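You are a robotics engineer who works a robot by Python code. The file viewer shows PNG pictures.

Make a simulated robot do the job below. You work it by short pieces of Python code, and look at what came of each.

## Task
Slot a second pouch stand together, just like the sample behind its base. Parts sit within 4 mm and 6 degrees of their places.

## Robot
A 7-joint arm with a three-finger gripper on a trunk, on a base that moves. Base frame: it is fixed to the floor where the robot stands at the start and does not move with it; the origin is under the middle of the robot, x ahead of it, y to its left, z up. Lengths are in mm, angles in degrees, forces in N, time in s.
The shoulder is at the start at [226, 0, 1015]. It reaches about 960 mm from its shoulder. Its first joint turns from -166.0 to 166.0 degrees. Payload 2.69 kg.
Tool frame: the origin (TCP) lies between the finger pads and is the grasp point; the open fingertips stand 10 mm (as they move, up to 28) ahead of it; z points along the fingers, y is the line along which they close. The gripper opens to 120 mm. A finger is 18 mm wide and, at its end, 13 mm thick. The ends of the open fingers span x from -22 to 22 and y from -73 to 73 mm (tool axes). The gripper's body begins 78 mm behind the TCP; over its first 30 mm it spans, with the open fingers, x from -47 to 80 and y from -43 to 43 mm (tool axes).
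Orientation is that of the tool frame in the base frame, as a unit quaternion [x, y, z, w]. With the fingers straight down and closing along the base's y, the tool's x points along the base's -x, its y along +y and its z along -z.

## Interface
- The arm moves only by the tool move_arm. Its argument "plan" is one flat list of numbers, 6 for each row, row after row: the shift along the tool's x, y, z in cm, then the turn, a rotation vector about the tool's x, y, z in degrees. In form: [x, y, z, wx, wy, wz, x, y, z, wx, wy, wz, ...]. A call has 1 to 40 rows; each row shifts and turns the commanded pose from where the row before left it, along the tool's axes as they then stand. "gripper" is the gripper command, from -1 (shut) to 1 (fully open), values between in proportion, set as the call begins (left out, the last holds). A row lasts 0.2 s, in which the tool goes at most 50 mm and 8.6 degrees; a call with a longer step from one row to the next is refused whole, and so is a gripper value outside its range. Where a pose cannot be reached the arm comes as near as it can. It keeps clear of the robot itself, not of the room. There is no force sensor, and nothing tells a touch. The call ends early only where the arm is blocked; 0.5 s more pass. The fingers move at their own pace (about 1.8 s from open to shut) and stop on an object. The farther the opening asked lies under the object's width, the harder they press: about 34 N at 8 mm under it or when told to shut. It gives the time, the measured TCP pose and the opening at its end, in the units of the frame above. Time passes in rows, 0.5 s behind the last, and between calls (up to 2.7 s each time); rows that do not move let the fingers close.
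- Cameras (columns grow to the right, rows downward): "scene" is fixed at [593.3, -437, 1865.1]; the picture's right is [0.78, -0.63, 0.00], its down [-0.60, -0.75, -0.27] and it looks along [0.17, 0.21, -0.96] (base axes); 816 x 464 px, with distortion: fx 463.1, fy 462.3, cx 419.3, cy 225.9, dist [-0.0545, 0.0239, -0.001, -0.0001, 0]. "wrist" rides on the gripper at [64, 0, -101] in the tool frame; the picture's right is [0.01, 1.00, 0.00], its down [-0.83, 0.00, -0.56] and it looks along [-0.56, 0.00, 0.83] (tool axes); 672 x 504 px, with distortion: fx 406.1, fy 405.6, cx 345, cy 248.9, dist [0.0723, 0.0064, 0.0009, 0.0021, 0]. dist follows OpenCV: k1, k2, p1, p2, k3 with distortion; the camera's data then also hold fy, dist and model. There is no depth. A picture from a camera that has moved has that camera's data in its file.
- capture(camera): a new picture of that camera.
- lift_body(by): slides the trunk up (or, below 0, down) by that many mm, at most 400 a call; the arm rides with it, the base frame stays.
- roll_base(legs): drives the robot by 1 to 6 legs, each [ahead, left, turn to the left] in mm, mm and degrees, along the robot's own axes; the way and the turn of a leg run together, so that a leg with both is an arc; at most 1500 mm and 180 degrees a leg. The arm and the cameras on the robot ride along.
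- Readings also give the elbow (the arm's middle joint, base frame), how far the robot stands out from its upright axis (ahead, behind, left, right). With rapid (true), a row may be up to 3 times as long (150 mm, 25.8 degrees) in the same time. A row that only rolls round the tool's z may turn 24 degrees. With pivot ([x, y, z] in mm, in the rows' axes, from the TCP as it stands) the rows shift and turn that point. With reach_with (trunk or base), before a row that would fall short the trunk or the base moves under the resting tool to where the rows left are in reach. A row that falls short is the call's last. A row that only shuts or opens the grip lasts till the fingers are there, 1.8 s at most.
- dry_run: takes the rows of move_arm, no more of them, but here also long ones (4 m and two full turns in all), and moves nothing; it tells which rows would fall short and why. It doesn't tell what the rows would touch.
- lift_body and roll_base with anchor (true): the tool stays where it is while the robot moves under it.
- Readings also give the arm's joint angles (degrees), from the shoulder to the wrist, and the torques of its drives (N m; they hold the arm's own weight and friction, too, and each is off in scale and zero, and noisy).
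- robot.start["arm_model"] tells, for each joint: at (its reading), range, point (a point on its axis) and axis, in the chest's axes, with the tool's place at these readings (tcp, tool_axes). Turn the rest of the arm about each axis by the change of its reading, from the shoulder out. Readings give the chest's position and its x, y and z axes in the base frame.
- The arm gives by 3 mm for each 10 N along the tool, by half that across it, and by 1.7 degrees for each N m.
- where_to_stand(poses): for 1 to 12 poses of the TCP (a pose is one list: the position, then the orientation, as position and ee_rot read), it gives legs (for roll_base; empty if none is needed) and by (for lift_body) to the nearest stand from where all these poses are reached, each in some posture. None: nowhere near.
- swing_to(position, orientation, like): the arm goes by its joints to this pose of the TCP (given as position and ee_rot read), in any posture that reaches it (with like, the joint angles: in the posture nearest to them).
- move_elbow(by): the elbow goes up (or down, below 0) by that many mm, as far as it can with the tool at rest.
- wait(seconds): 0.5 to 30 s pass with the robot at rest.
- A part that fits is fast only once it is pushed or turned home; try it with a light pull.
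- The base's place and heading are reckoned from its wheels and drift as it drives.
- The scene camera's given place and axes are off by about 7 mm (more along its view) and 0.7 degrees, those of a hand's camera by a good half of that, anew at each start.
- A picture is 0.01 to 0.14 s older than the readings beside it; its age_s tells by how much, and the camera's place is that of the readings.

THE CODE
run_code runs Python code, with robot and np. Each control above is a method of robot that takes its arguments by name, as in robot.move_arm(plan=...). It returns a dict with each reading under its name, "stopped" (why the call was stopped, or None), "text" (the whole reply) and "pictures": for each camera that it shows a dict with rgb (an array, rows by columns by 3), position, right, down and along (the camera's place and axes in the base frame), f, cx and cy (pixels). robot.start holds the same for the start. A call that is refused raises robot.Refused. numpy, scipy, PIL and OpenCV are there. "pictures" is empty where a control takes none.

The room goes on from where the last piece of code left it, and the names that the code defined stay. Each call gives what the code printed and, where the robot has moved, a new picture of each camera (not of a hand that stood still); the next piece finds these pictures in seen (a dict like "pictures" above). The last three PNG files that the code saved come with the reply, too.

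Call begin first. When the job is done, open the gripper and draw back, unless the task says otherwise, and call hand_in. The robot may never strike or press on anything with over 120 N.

Request:
begin()

```text
The code runs in /workdir/runs/start0.
clock: 0.0
position: [507.3, 143.1, 1019.4]
ee_rot: [0.0, 1.0, 0.0, -0.001]
width: 119.9
joint angles: [-88.6, 98.7, 52.5, 124.8, 59.2, 114.1, 134.1]
joint torques: [-0.3, 11.75, -8.78, -2.08, 0.08, -0.01, 0.08]
elbow: [262.4, 351.4, 1089.7]
trunk travel left (down, up): [-592.0, 21.0]
robot x, y, heading: [-0.6, -3.2, -0.2]
stands out: [559.0, 306.0, 423.0, 306.0]
chest position: [126.7, 0.3, 1014.0]
chest axes: [[1.0, 0.0, 0.0], [0.0, 1.0, 0.0], [0.0, 0.0, 1.0]]
at 0 s; pictures: scene, wrist
```

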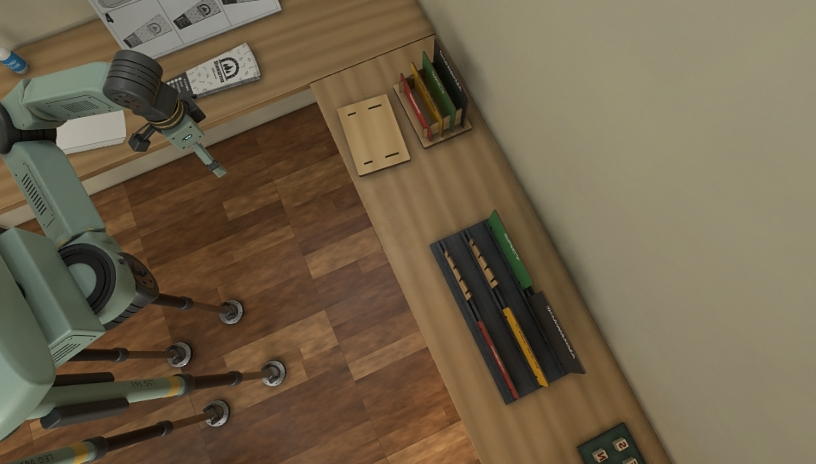

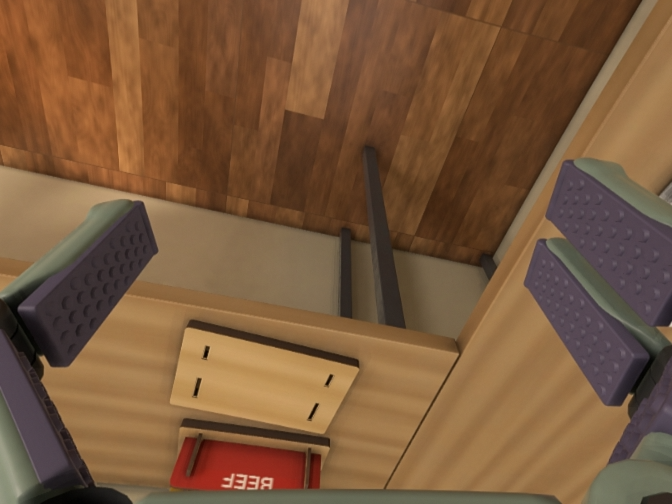

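```python
import numpy as np, cv2
from PIL import Image
s=robot.start
for k,v in s.items():
    if k not in('pictures',): print(k, v)
for c,p in s['pictures'].items():
    print(c,{k:v for k,v in p.items() if k!='rgb'})
im=s['pictures']['scene']['rgb']
Image.fromarray(im[20:200,320:500]).resize((1080,1080),Image.LANCZOS).save('a.png')
Image.fromarray(im[190:420,410:610]).resize((1000,1150),Image.LANCZOS).save('b.png')
```

```text
stopped None
text clock: 0.0
position: [507.3, 143.1, 1019.4]
ee_rot: [0.0, 1.0, 0.0, -0.001]
width: 119.9
joint angles: [-88.6, 98.7, 52.5, 124.8, 59.2, 114.1, 134.1]
joint torques: [-0.3, 11.75, -8.78, -2.08, 0.08, -0.01, 0.08]
elbow: [262.4, 351.4, 1089.7]
trunk travel left (down, up): [-592.0, 21.0]
robot x, y, heading: [-0.6, -3.2, -0.2]
stands out: [559.0, 306.0, 423.0, 306.0]
chest position: [126.7, 0.3, 1014.0]
chest axes: [[1.0, 0.0, 0.0], [0.0, 1.0, 0.0], [0.0, 0.0, 1.0]]
clock 0.0
position [507.3, 143.1, 1019.4]
ee_rot [0.0, 1.0, 0.0, -0.001]
width 119.9
joint angles [-88.6, 98.7, 52.5, 124.8, 59.2, 114.1, 134.1]
joint torques [-0.3, 11.75, -8.78, -2.08, 0.08, -0.01, 0.08]
elbow [262.4, 351.4, 1089.7]
trunk travel left (down, up) [-592.0, 21.0]
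robot x, y, heading [-0.6, -3.2, -0.2]
stands out [559.0, 306.0, 423.0, 306.0]
chest position [126.7, 0.3, 1014.0]
chest axes [[1.0, 0.0, 0.0], [0.0, 1.0, 0.0], [0.0, 0.0, 1.0]]
arm_model {'at': [-88.62, 98.68, 52.5, 124.83, 59.2, 114.06, 134.1], 'range': [[-164.0, 164.0], [-66.0, 124.0], [-147.0, 147.0], [2.0, 147.0], [-164.0, 164.0], [-115.0, 115.0], [-172.0, 172.0]], 'point': [[100.0, 0.0, 100.0], [100.0, 0.0, 0.0], [102.6, 106.7, 16.3], [136.5, 351.9, 75.6], [226.3, 302.7, 139.0], [382.0, 142.3, 238.8], [382.0, 142.3, 168.8]], 'axis': [[0.0, 0.0, -1.0], [0.9997, -0.0241, 0.0], [0.0238, 0.9883, 0.1509], [0.6114, 0.105, -0.7843], [0.6357, -0.6555, 0.4077], [0.7179, 0.6962, 0.0001], [0.0001, -0.0001, -1.0]], 'slides': [False, False, False, False, False, False, False], 'tcp': [382.0, 142.3, 3.4], 'tool_axes': [[-1.0, -0.0005, -0.0001], [-0.0005, 1.0, -0.0001], [0.0001, -0.0001, -1.0]]}
scene {'position': array([ 593.3, -437. , 1865.1]), 'right': array([ 0.7785, -0.6277,  0.    ]), 'down': array([-0.604 , -0.7491, -0.2722]), 'along': array([ 0.1708,  0.2119, -0.9622]), 'f': 463.1, 'cx': 419.3, 'cy': 225.9, 'fy': 462.3, 'dist': array([-0.0545,  0.0239, -0.001 , -0.0001,  0.    ]), 'model': 'radial', 'age_s': 0.087}
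wrist {'position': array([ 443.5,  141.8, 1120.8]), 'right': array([-5.7e-03,  1.0e+00, -1.0e-04]), 'down': array([0.8314, 0.0048, 0.5555]), 'along': array([ 0.5555,  0.0032, -0.8315]), 'f': 406.1, 'cx': 345.0, 'cy': 248.9, 'fy': 405.6, 'dist': array([0.0723, 0.0064, 0.0009, 0.0021, 0.    ]), 'model': 'radial', 'age_s': 0.096}
at 0 s; pictures: a.png, b.png
```

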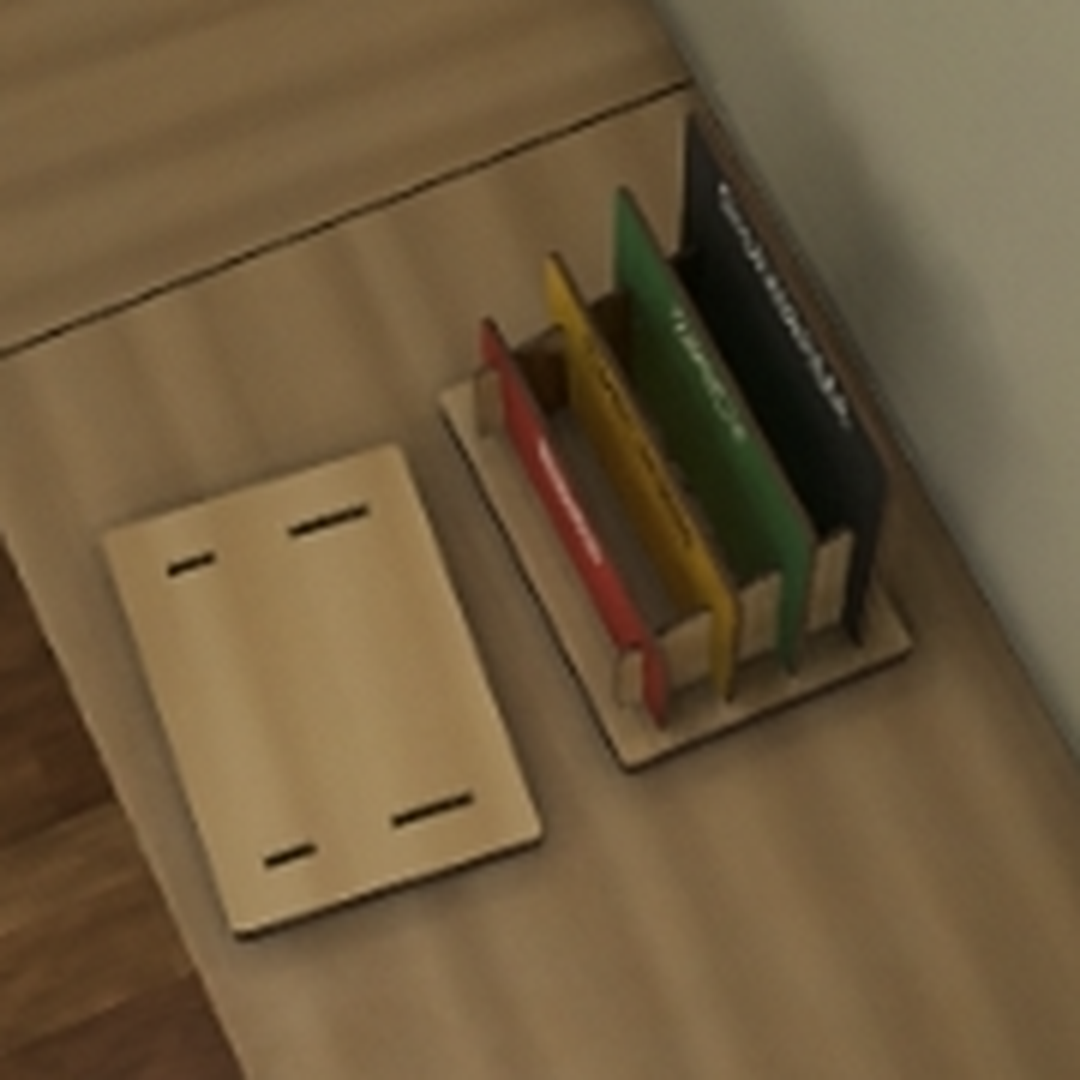

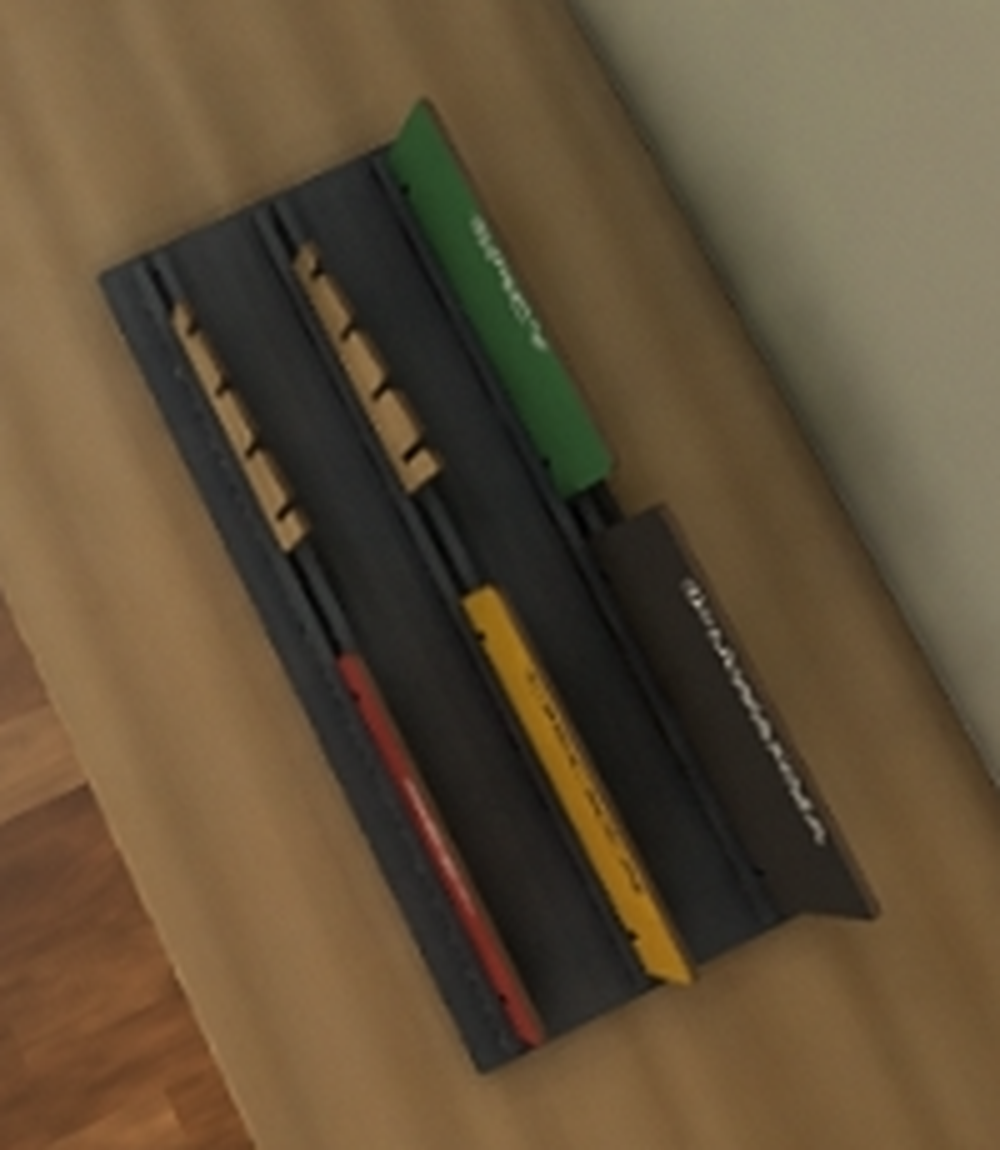

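```python
from scipy.spatial.transform import Rotation as Rot
from scipy.optimize import least_squares
np.set_printoptions(precision=2,suppress=True,linewidth=160)
def K(p): return np.array([[p['f'],0,p['cx']],[0,p.get('fy',p['f']),p['cy']],[0,0,1.]])
def CR(p):
    M=np.array([p['right'],p['down'],p['along']],float).T
    u,_,vt=np.linalg.svd(M); return u@vt
def ray(p,uv):
    n=cv2.undistortPoints(np.array([[uv]],float),K(p),np.array(p['dist'],float))[0,0]
    d=CR(p)@np.array([n[0],n[1],1]); return np.array(p['position'],float),d/np.linalg.norm(d)
def onz(p,uv,z):
    o,d=ray(p,uv); return o+d*(z-o[2])/d[2]
def onplane(p,uv,pt,n):
    o,d=ray(p,uv); return o+d*np.dot(np.array(pt)-o,n)/np.dot(d,n)
def proj(p,X):
    X=np.atleast_2d(np.array(X,float)); Xc=(X-p['position'])@CR(p)
    return cv2.projectPoints(Xc,np.zeros(3),np.zeros(3),K(p),np.array(p['dist'],float))[0][:,0]
def tri(obs):
    A=np.zeros((3,3));b=np.zeros(3)
    for p,uv in obs:
        o,d=ray(p,uv);M=np.eye(3)-np.outer(d,d);A+=M;b+=M@o
    X=np.linalg.solve(A,b)
    return X,[float(np.round(np.linalg.norm(proj(p,X)[0]-uv),1)) for p,uv in obs]
S0=s['pictures']['scene'];W0=s['pictures']['wrist']
for a,b in [((337,109.2),(359,365)),((359.2,175.3),(188,326)),((410,158.3),(170,403)),((386.7,94.2),(335,431))]:
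    print(tri([(S0,a),(W0,b)]))
```

```text
(array([808.65, 162.89, 814.  ]), [1.8, 4.1])
(array([744.71, -15.93, 815.95]), [0.8, 1.9])
(array([867.95, -59.73, 817.08]), [1.2, 2.4])
(array([940.6 , 129.73, 803.79]), [0.8, 1.7])
at 0 s; pictures: none, as the robot has not moved
```

```python
def A(x,y): return (320+x/6-0.42,20+y/6-0.42)
def B(x,y): return (410+x/5-0.4,190+y/5-0.4)
for n,uv in dict(b1=A(102,535),b2=A(400,445),b3=A(540,830),b4=A(235,932),s1=A(438,397),s2=A(625,765),s3=A(912,645),h1=A(168,572),h2=A(214,558),h3=A(290,530),h4=A(368,510),h5=A(265,862),h6=A(314,849),h7=A(393,822),h8=A(472,798)).items(): print(n,onz(S0,uv,815))
for n,uv in dict(r1=B(100,275),r2=B(482,1072),r3=B(390,145),r4=B(800,912)).items(): print(n,onz(S0,uv,812))
for n,uv in dict(e1=(311,84),e2=(480,463),w1=(435,35),w2=(677,463),o1=(0,215),o2=(0,50)).items(): print(n,onz(S0,uv,805))
print(robot.dry_run.__doc__)
```

```text
b1 [810.67 168.78 815.  ]
b2 [935.76 123.36 815.  ]
b3 [870.42 -55.16 815.  ]
b4 [746.04 -12.56 815.  ]
s1 [962.97 131.76 815.  ]
s2 [915.97 -54.34 815.  ]
s3 [1044.48  -86.91  815.  ]
h1 [822.04 136.77 815.  ]
h2 [841.15 129.83 815.  ]
h3 [874.25 120.2  815.  ]
h4 [905.87 106.94 815.  ]
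h5 [774.04   4.41 815.  ]
h6 [793.14  -3.61 815.  ]
h7 [825.68 -14.43 815.  ]
h8 [857.57 -26.36 815.  ]
r1 [ 770.44 -255.62  812.  ]
r2 [ 675.02 -632.71  812.  ]
r3 [ 917.95 -292.94  812.  ]
r4 [ 827.34 -671.5   812.  ]
e1 [803.48 276.64 805.  ]
e2 [ 554.72 -688.39  805.  ]
w1 [1153.62  189.96  805.  ]
w2 [ 878.2  -955.85  805.  ]
o1 [ -6.63 466.55 805.  ]
o2 [197.71 913.95 805.  ]
None
at 0 s; pictures: none, as the robot has not moved
```

```python
r=robot.roll_base(legs=[[0,0,-14.3],[205,-50,0]])
print(r['text'])
```

```text
clock: 2.8
position: [711.1, -82.8, 1017.2]
ee_rot: [0.123, 0.992, 0.0, -0.001]
width: 119.9
joint angles: [-88.6, 98.7, 52.5, 124.8, 59.2, 114.1, 134.1]
joint torques: [-0.49, 11.69, -8.79, -1.97, 0.04, 0.09, 0.08]
elbow: [522.3, 179.8, 1088.7]
trunk travel left (down, up): [-592.0, 21.0]
robot x, y, heading: [182.3, -98.5, -14.0]
stands out: [560.0, 306.0, 422.0, 306.0]
chest position: [305.1, -127.8, 1014.6]
chest axes: [[0.9695, -0.2449, -0.0002], [0.2449, 0.9695, 0.0], [0.0002, -0.0001, 1.0]]
at 3 s; pictures: scene, wrist
```

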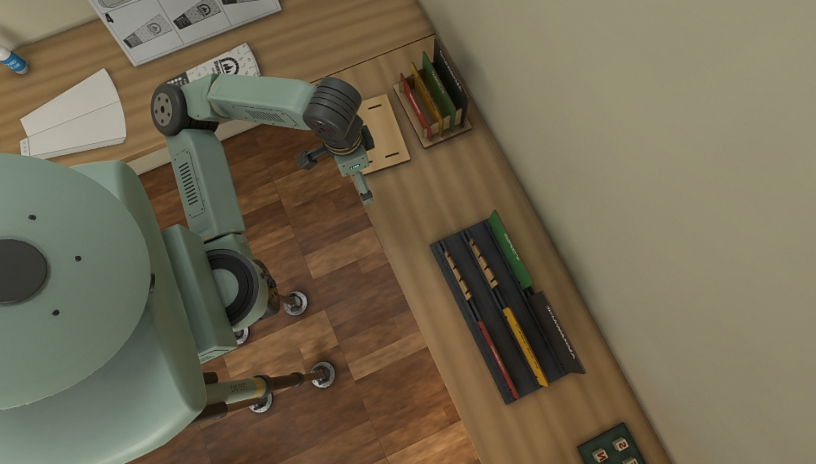

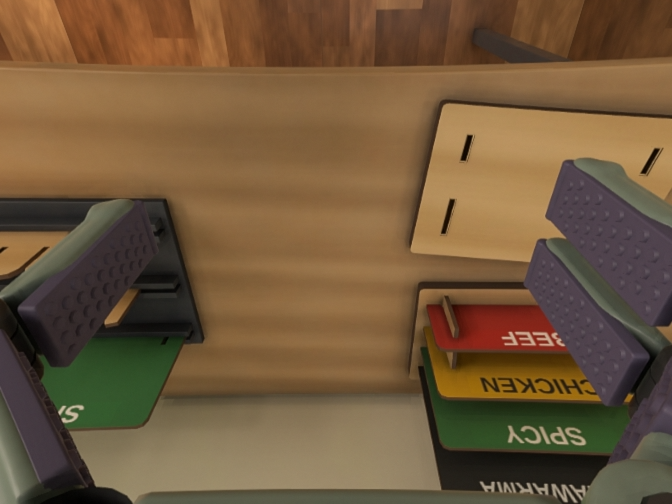

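```python
import pickle,time
TH=np.radians(-14.3)
Nn=np.array([np.cos(TH),np.sin(TH),0]);Tt=np.array([-np.sin(TH),np.cos(TH),0]);Zz=np.array([0,0,1.])
BF=np.array([Nn,Tt,Zz]).T
def W(n,t,z): return BF@np.array([n,t,z],float)
def Bn(X): return np.array(X)@BF
def RR(yaw,tilt=0,roll=0):
    # yaw relative to bench; tilt about tool y, roll about tool x
    return Rot.from_euler('z',yaw-14.3,degrees=True).as_matrix()@np.diag([-1.,1,-1])@Rot.from_euler('y',tilt,degrees=True).as_matrix()@Rot.from_euler('x',roll,degrees=True).as_matrix()
last=r
def pose(r=None):
    r=r or last
    return np.array(r['position'],float),Rot.from_quat(r['ee_rot']).as_matrix()
def rows_between(p0,R0,p1,R1,step=30,astep=7):
    rv=Rot.from_matrix(R0.T@R1).as_rotvec()
    n=int(max(1,np.ceil(np.linalg.norm(p1-p0)/step),np.ceil(np.degrees(np.linalg.norm(rv))/astep)))
    out=[];Rk=R0
    dR=Rot.from_rotvec(rv/n).as_matrix()
    for k in range(n):
        out.append(list(Rk.T@(p1-p0)/n/10)+list(np.degrees(rv/n)));Rk=Rk@dR
    return out
def show(r):
    p,R=pose(r);e=Rot.from_matrix(RR(0).T@R)
    yaw=np.degrees(np.arctan2(*( (-Bn(R[:,1])[0],Bn(R[:,1])[1]) )))
    rv=Rot.from_matrix(RR(yaw).T@R).as_rotvec(degrees=True)
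    print('t=%.0f'%r['clock'],'ntz',Bn(p),'yaw %.2f'%yaw,'rx,ry',rv[:2],'w',r['width'],'J',r['joint angles'],'stop',r['stopped'])
cmd=list(pose())
def run(rows,grip=None,quiet=False):
    global last
    kw={} if grip is None else dict(gripper=grip)
    for i in range(0,len(rows),40):
        last=robot.move_arm(plan=[float(x) for row in rows[i:i+40] for x in row],**kw)
        if last['stopped']: break
    if not quiet or last['stopped']: show(last)
    return last
def go(p,R=None,step=30,astep=7,grip=None,quiet=False):
    global cmd
    if R is None: R=cmd[1]
    rows=rows_between(cmd[0],cmd[1],np.array(p,float),R,step,astep)
    r=run(rows,grip,quiet)
    cmd=[np.array(p,float),R] if not r['stopped'] else list(pose())
    return r
PICS={}
def snap(name,save=True):
    r=robot.capture(camera='wrist');p=dict(r['pictures']['wrist'])
    rr=r if 'position' in r else last
    p['tcp'],p['R']=pose(rr);p['cmd']=[c.copy() for c in cmd];p['width']=rr['width'];p['J']=rr['joint angles']
    PICS[name]=p
    if save: Image.fromarray(p['rgb']).resize((1344,1008),Image.BICUBIC).save(name+'.png')
    return p
r=go(W(780,263,1030),RR(0));print(r.keys(), r['pictures'].keys())
p=snap('v1')
print(robot.capture(camera='wrist')['text'])
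```

```text
t=5 ntz [ 780.66  262.45 1031.3 ] yaw 0.05 rx,ry [0.24 0.09] w 119.9 J [-92.6, 107.9, 67.9, 96.0, 68.5, 109.0, 169.4] stop None
dict_keys(['stopped', 'text', 'clock', 'position', 'ee_rot', 'width', 'joint angles', 'joint torques', 'elbow', "joints allow a turn about the tool's z of", 'trunk travel left (down, up)', 'robot x, y, heading', 'stands out', 'chest position', 'chest axes', 'pictures']) dict_keys([])
taken
at 5 s; pictures: scene, wrist, v1.png
```

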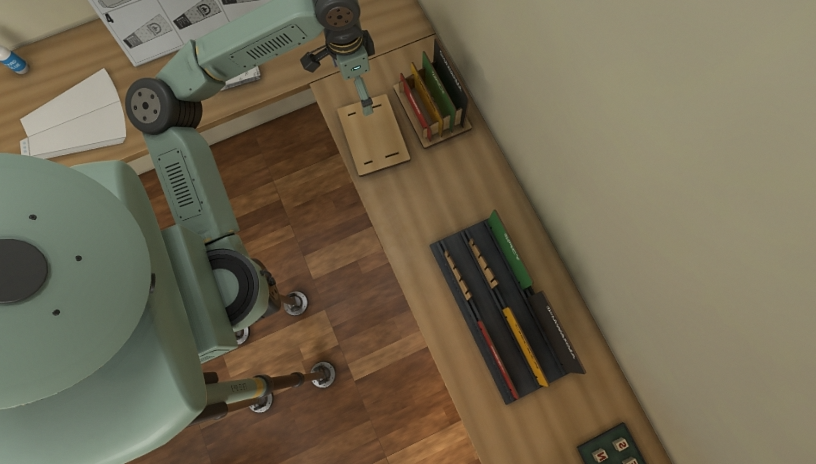

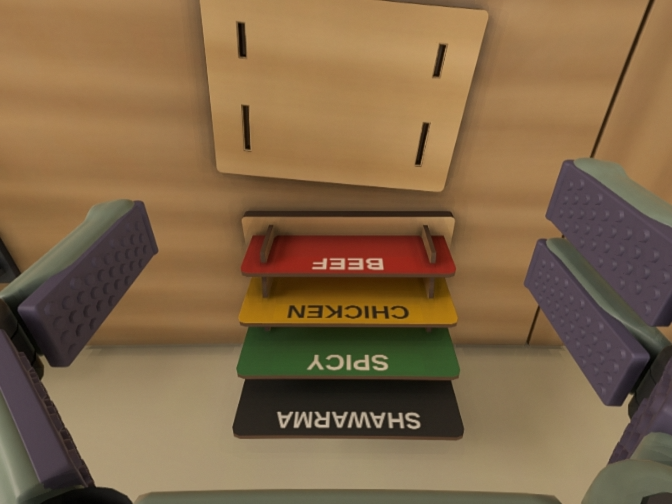

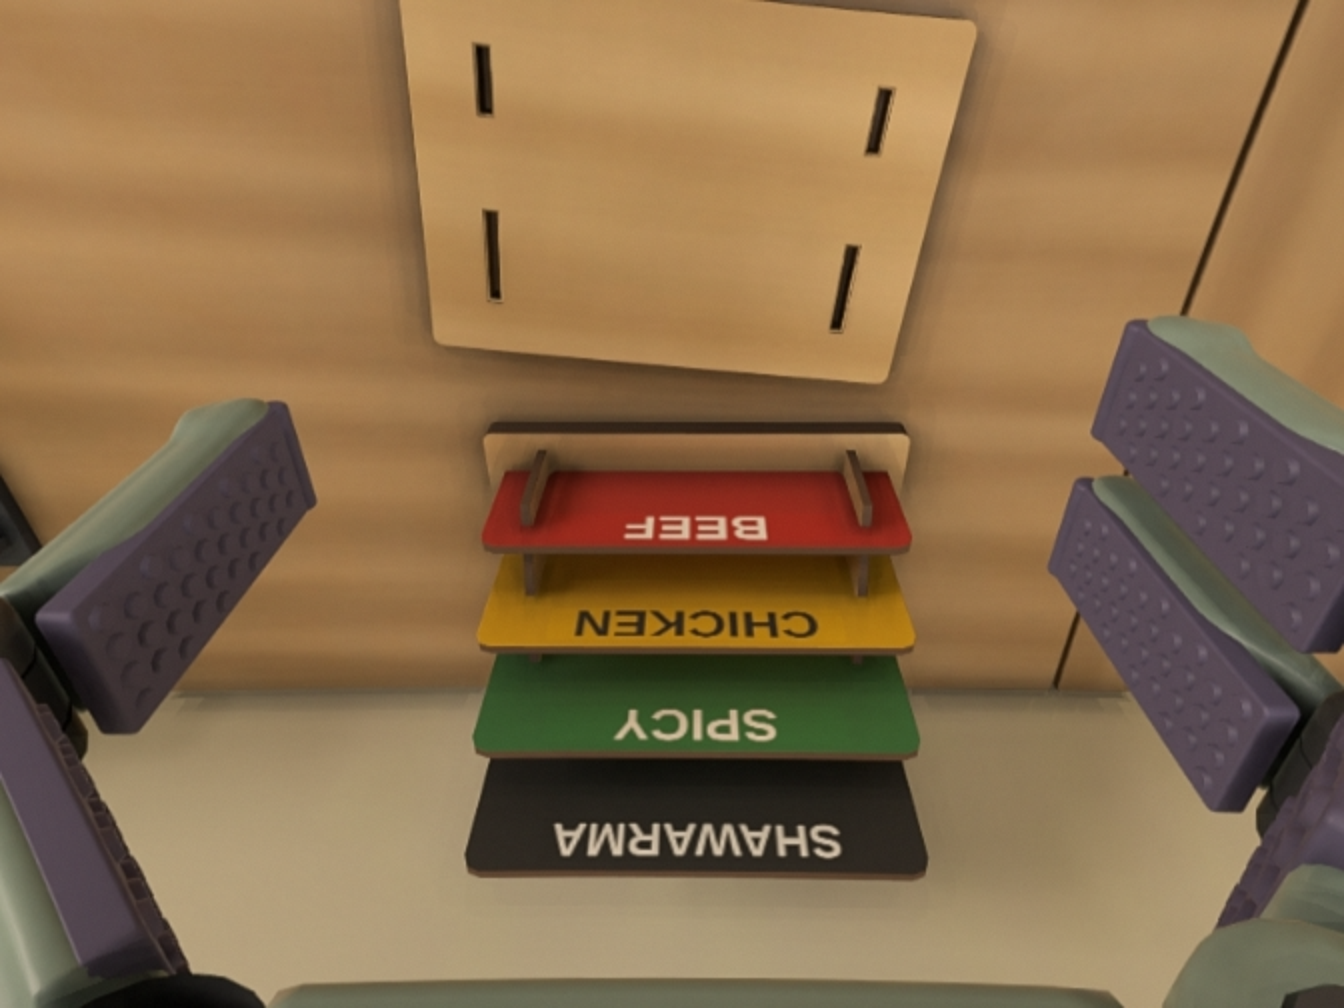

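```python
go(W(730,263,1000),RR(10));snap('v2',0)
go(W(750,190,1000),RR(45));snap('v3',0)
go(W(800,170,980),RR(90));snap('v4')
go(W(900,90,980),RR(90));snap('v5')
print(last['text'])
```

```text
t=6 ntz [ 731.46  261.16 1000.9 ] yaw 10.06 rx,ry [-0.25 -0.68] w 119.9 J [-102.0, 105.0, 66.9, 107.0, 68.4, 106.1, 158.9] stop None
t=7 ntz [ 751.54  187.23 1001.  ] yaw 45.26 rx,ry [ 0.09 -0.33] w 119.9 J [-98.3, 110.7, 68.0, 112.8, 62.2, 100.6, 113.6] stop None
t=9 ntz [801.47 167.86 980.6 ] yaw 90.17 rx,ry [0.18 0.14] w 119.9 J [-89.7, 111.1, 73.7, 108.9, 64.5, 97.3, 65.9] stop None
t=10 ntz [902.56  89.5  981.8 ] yaw 89.92 rx,ry [0.02 0.16] w 119.9 J [-68.8, 113.4, 80.4, 96.4, 65.5, 96.1, 59.1] stop None
clock: 10.2
position: [896.7, -136.2, 981.8]
ee_rot: [-0.613, 0.79, -0.001, -0.001]
width: 119.9
joint angles: [-68.8, 113.4, 80.4, 96.4, 65.5, 96.1, 59.1]
joint torques: [-0.53, 13.86, -11.6, -1.53, 0.08, -0.05, 0.0]
elbow: [620.4, 94.7, 1162.6]
joints allow a turn about the tool's z of: [110.0, -60.0]
trunk travel left (down, up): [-592.0, 21.0]
robot x, y, heading: [182.8, -98.8, -14.0]
stands out: [781.0, 306.0, 369.0, 306.0]
chest position: [306.1, -128.8, 1015.1]
chest axes: [[0.9696, -0.2448, 0.0], [0.2448, 0.9696, -0.0001], [0.0, 0.0001, 1.0]]
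at 10 s; pictures: scene, wrist, v4.png, v5.png
```

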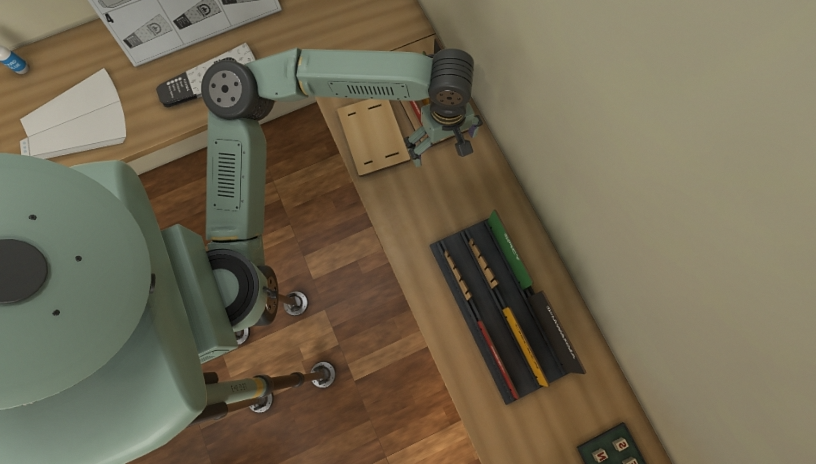

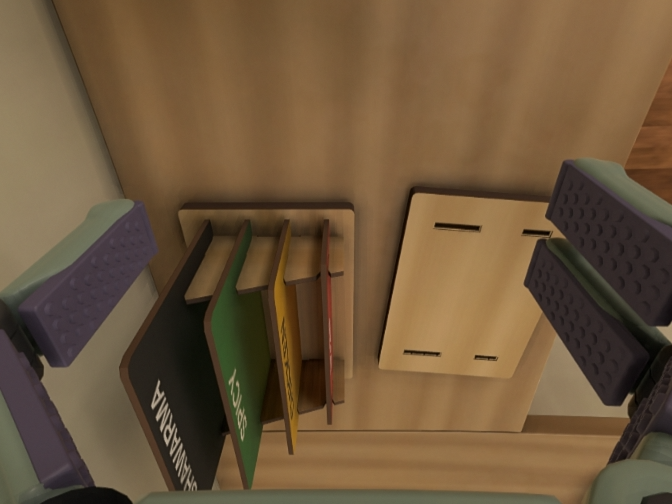

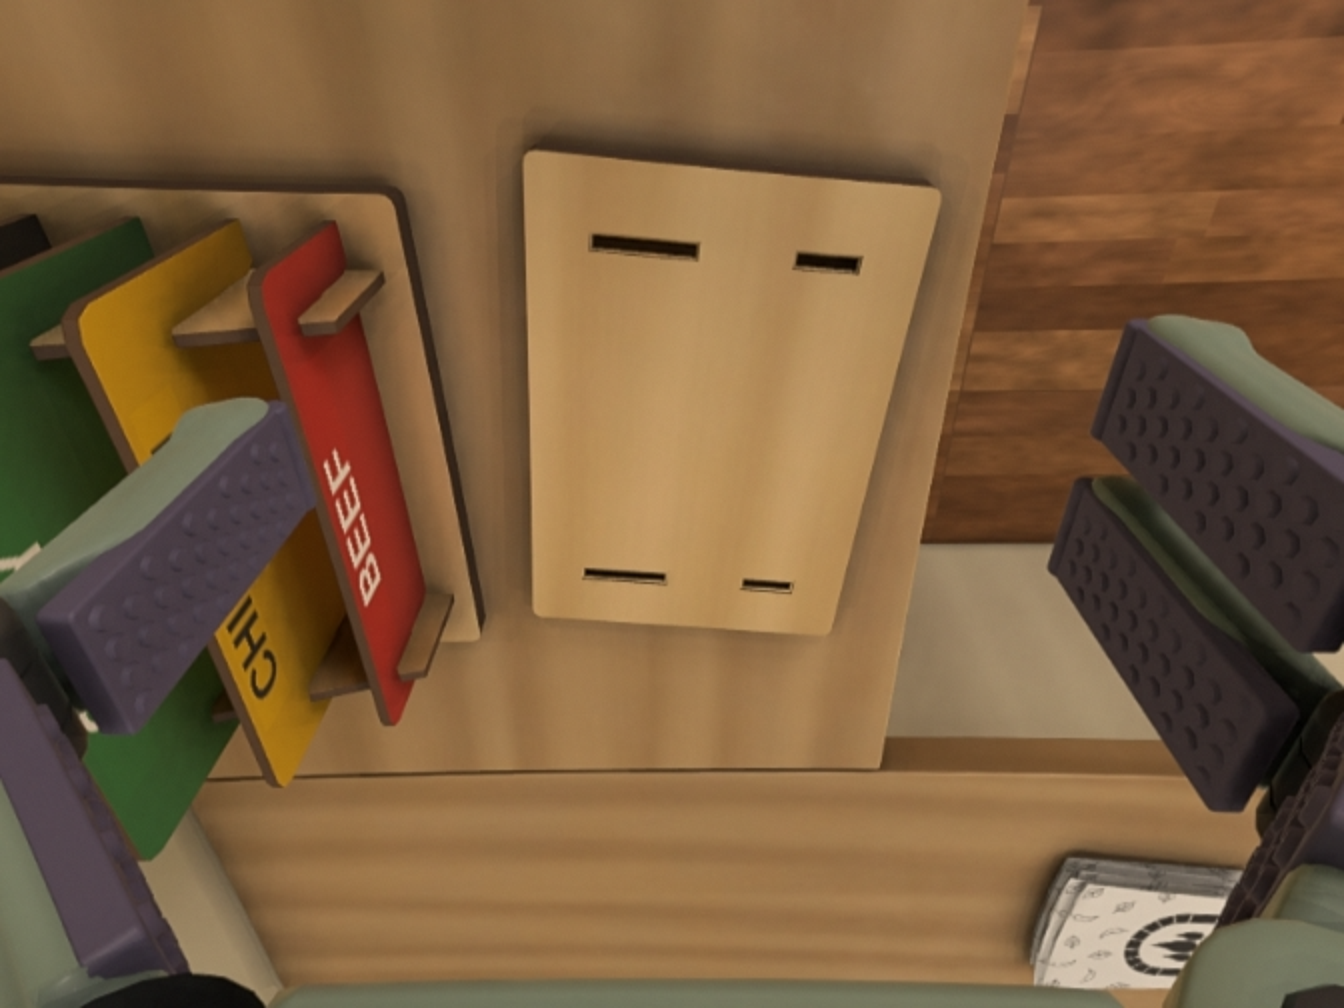

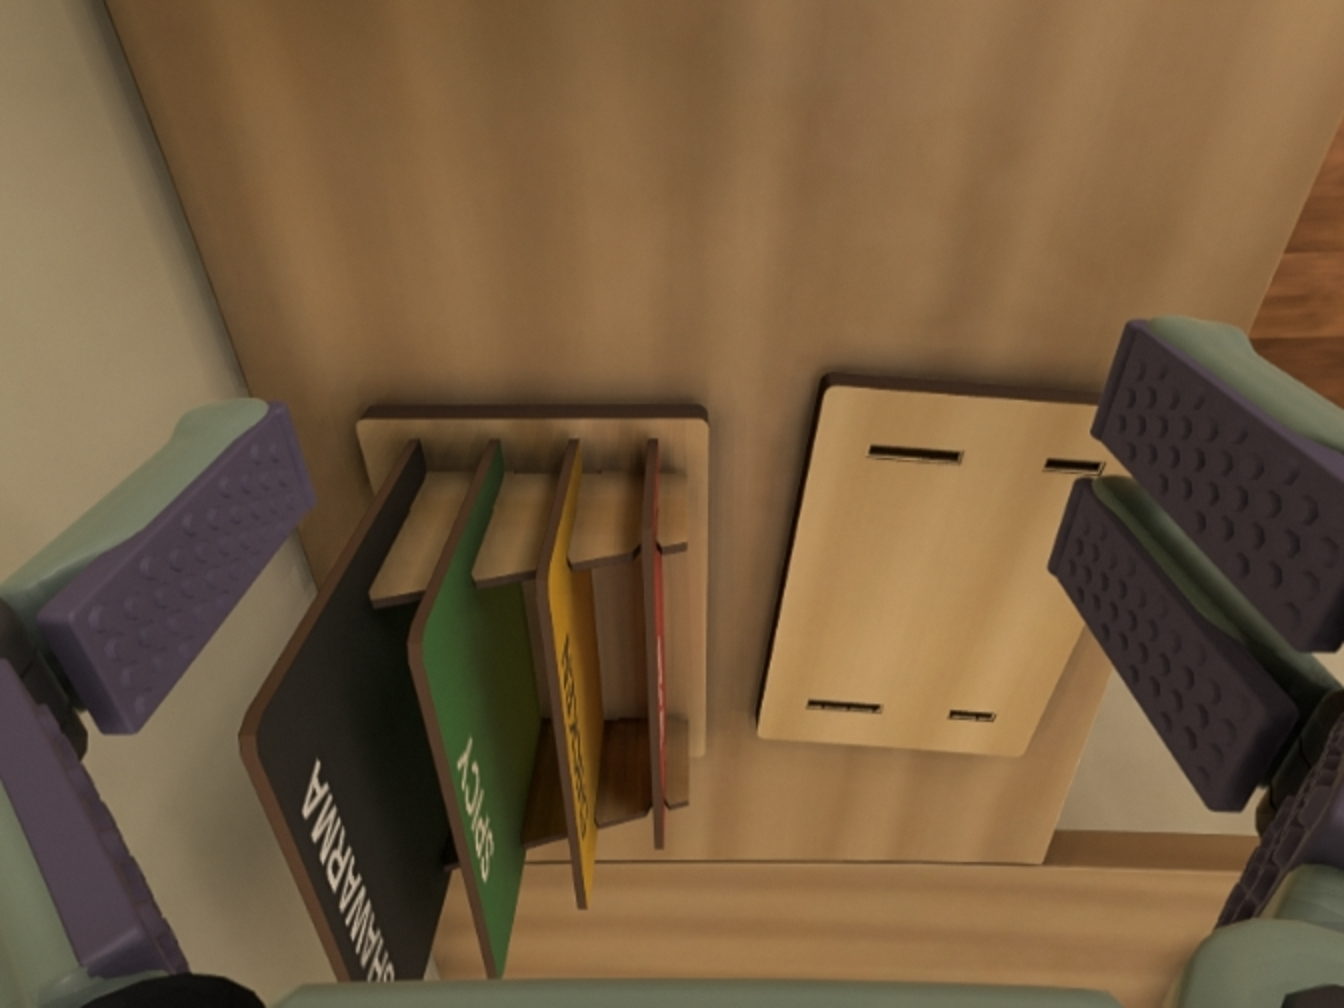

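```python
go(W(850,170,1000),RR(130));snap('v6',0)
go(W(860,263,1010),RR(180));snap('v7')
go(W(800,263,1010),RR(180));
go(W(800,263,930),RR(180));snap('v8')
go(W(780,200,900),RR(170));snap('v9',0)
go(W(780,330,900),RR(180));snap('v10',0)
go(W(780,240,930),RR(135));snap('v11',0)
go(W(780,210,920),RR(90));snap('v12')
go(W(750,260,920),RR(45));snap('v13',0)
go(W(750,200,960),RR(90,-15));snap('v14',0)
go(W(780,200,960),RR(90,20));snap('v15',0)
```

```text
t=12 ntz [ 850.73  168.55 1000.5 ] yaw 130.13 rx,ry [0.28 0.23] w 119.9 J [-81.7, 113.4, 76.4, 98.8, 64.6, 98.4, 28.2] stop None
t=14 ntz [ 860.24  262.   1011.1 ] yaw -179.95 rx,ry [-0.07  0.36] w 119.9 J [-82.1, 113.6, 80.1, 84.6, 66.9, 100.9, -6.8] stop None
t=15 ntz [ 798.88  261.84 1010.1 ] yaw 179.82 rx,ry [0.17 0.44] w 119.9 J [-92.3, 111.6, 74.3, 95.9, 66.6, 101.8, -8.9] stop None
t=16 ntz [800.6  261.55 930.4 ] yaw 179.94 rx,ry [0.04 0.34] w 119.9 J [-93.3, 106.0, 80.4, 102.4, 72.3, 95.4, -11.1] stop None
t=17 ntz [780.86 199.35 900.5 ] yaw 169.93 rx,ry [0.16 0.2 ] w 119.9 J [-94.7, 104.2, 80.1, 115.0, 73.2, 92.5, -11.8] stop None
t=18 ntz [780.45 328.86 899.5 ] yaw -179.95 rx,ry [-0.23  0.03] w 119.9 J [-96.6, 103.0, 83.8, 96.7, 76.1, 94.6, -1.3] stop None
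t=20 ntz [780.   238.34 929.8 ] yaw 134.81 rx,ry [0.41 0.03] w 119.9 J [-95.2, 103.0, 76.3, 108.5, 73.5, 98.3, 29.3] stop None
t=22 ntz [781.59 207.38 919.6 ] yaw 89.76 rx,ry [0.11 0.23] w 119.9 J [-93.8, 100.3, 75.4, 112.6, 74.6, 98.9, 69.0] stop None
t=24 ntz [749.75 259.01 920.9 ] yaw 44.79 rx,ry [0.19 0.17] w 119.9 J [-100.7, 101.7, 76.5, 110.8, 74.0, 98.1, 122.7] stop None
t=26 ntz [750.15 199.57 959.7 ] yaw 89.75 rx,ry [  0.36 -15.12] w 119.9 J [-97.1, 111.4, 72.4, 122.3, 76.3, 99.4, 62.4] stop None
t=28 ntz [780.49 198.74 959.8 ] yaw 89.79 rx,ry [ 0.02 20.1 ] w 119.9 J [-95.0, 100.8, 73.8, 101.6, 55.7, 99.1, 76.5] stop None
at 27 s; pictures: scene, wrist, v7.png, v8.png, v12.png
```

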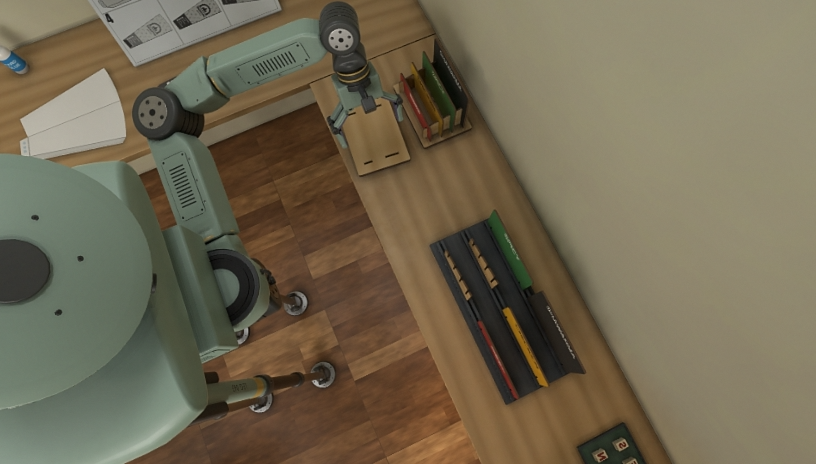

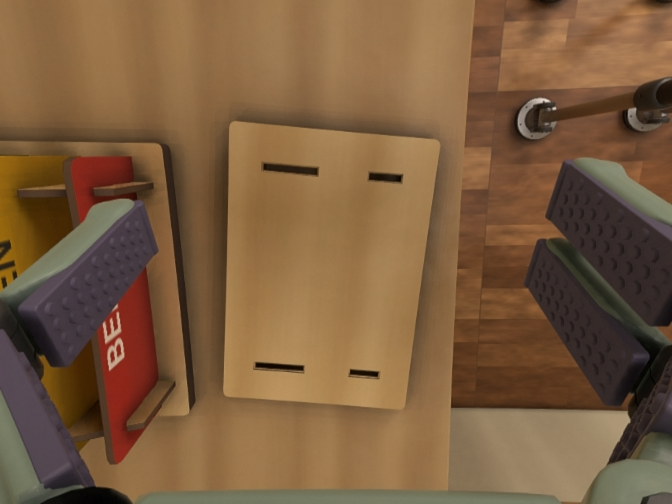

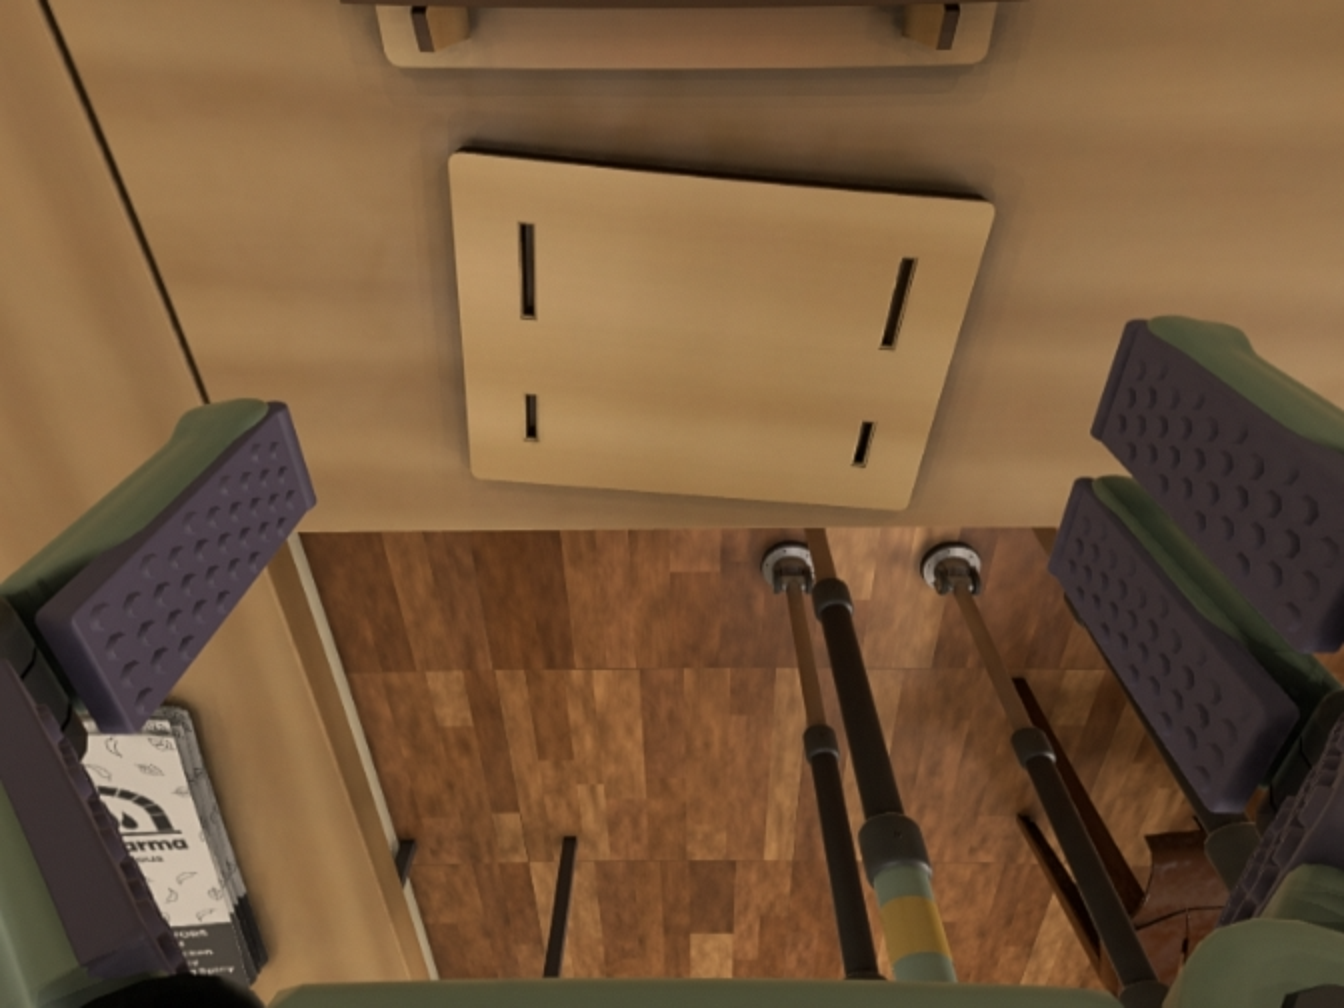

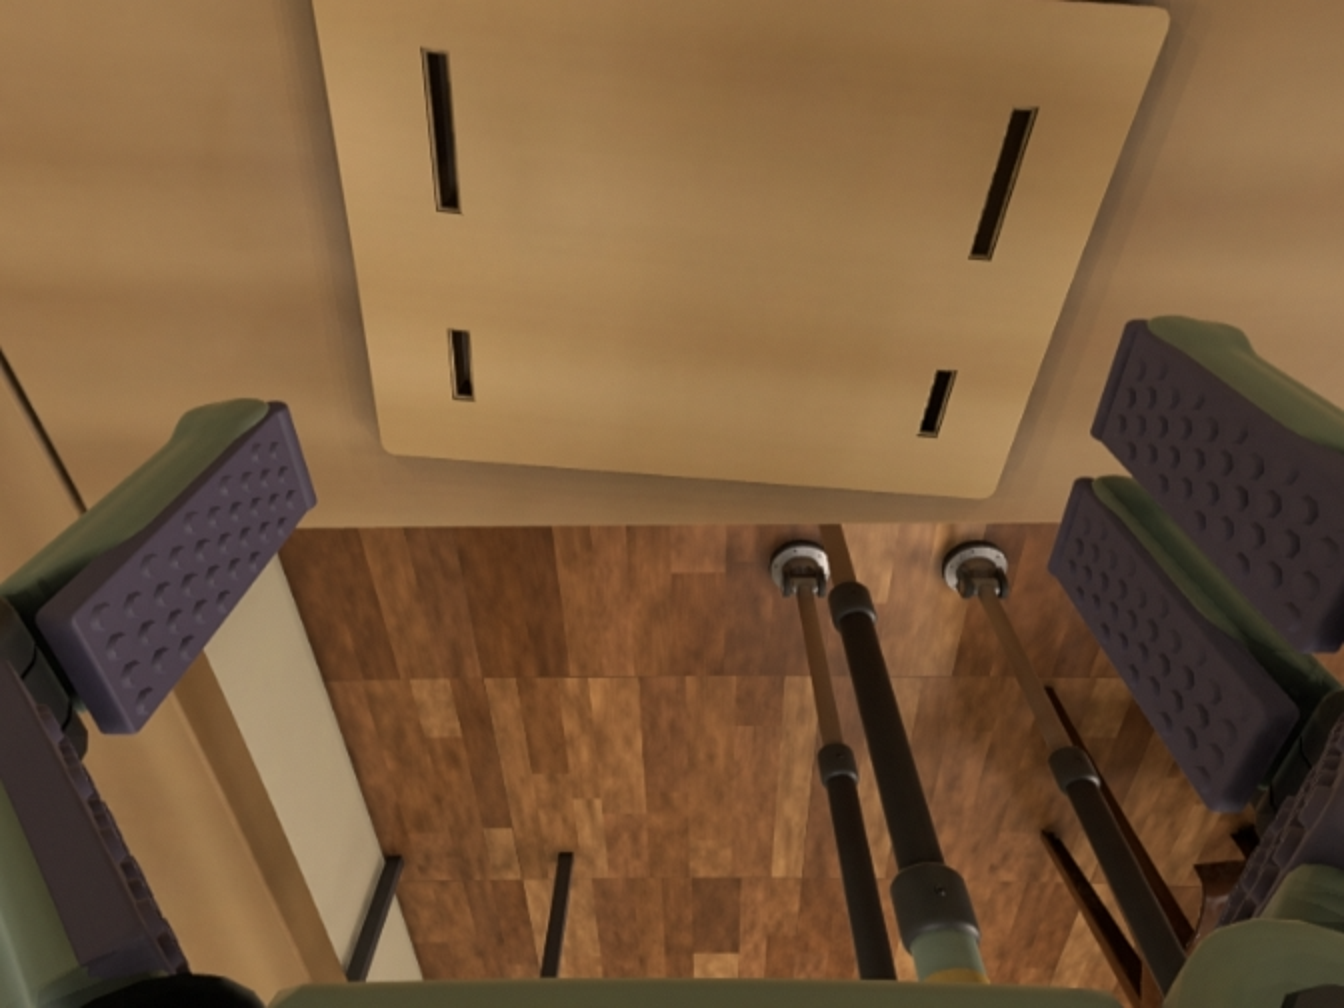

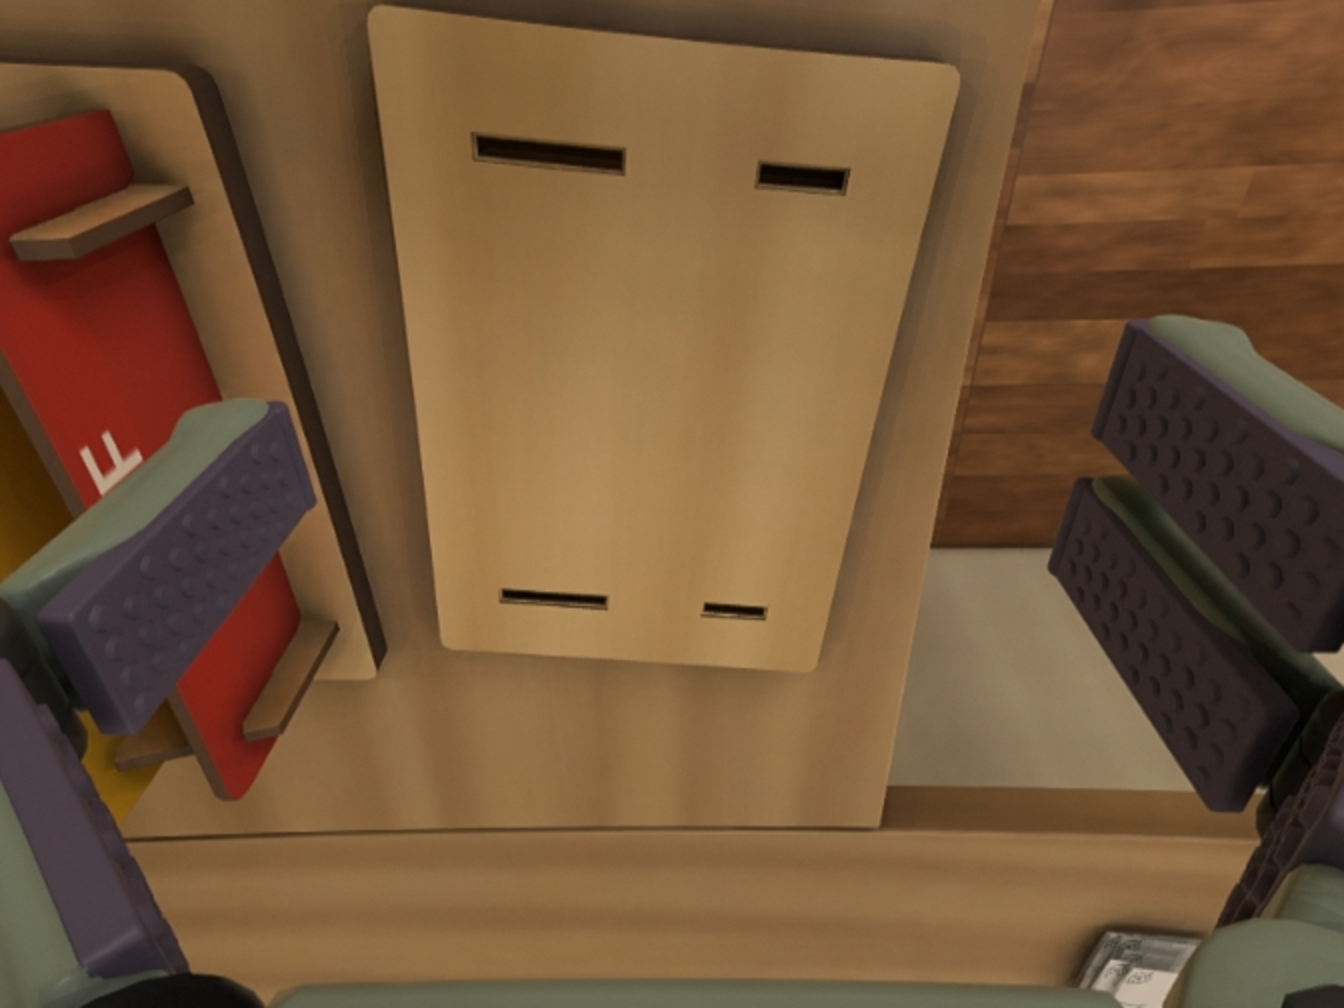

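```python
go(W(780,100,1020),RR(60))
go(W(760,-150,1000),RR(0));snap('r1')
go(W(760,-340,1000),RR(0));snap('r2')
go(W(720,-150,900),RR(0,-20));snap('r3')
```

```text
t=29 ntz [ 779.77   97.52 1021.1 ] yaw 59.84 rx,ry [ 0.12 -0.57] w 119.9 J [-86.2, 111.6, 64.4, 114.2, 59.7, 102.3, 83.9] stop None
t=31 ntz [ 759.61 -152.92 1000.8 ] yaw -0.06 rx,ry [-0.27 -0.31] w 119.9 J [-51.5, 113.2, 64.4, 121.9, 57.0, 97.7, 102.2] stop None
t=33 ntz [ 761.59 -341.26  999.9 ] yaw 0.16 rx,ry [-0.04 -0.34] w 119.9 J [-17.0, 114.7, 74.6, 105.0, 62.3, 97.3, 86.8] stop None
t=35 ntz [ 723.58 -161.38  906.9 ] yaw 0.04 rx,ry [  0.33 -18.72] w 119.9 J [-50.7, 104.3, 67.7, 146.8, 82.2, 92.2, 81.5] stop None
at 35 s; pictures: scene, wrist, r1.png, r2.png, r3.png
```

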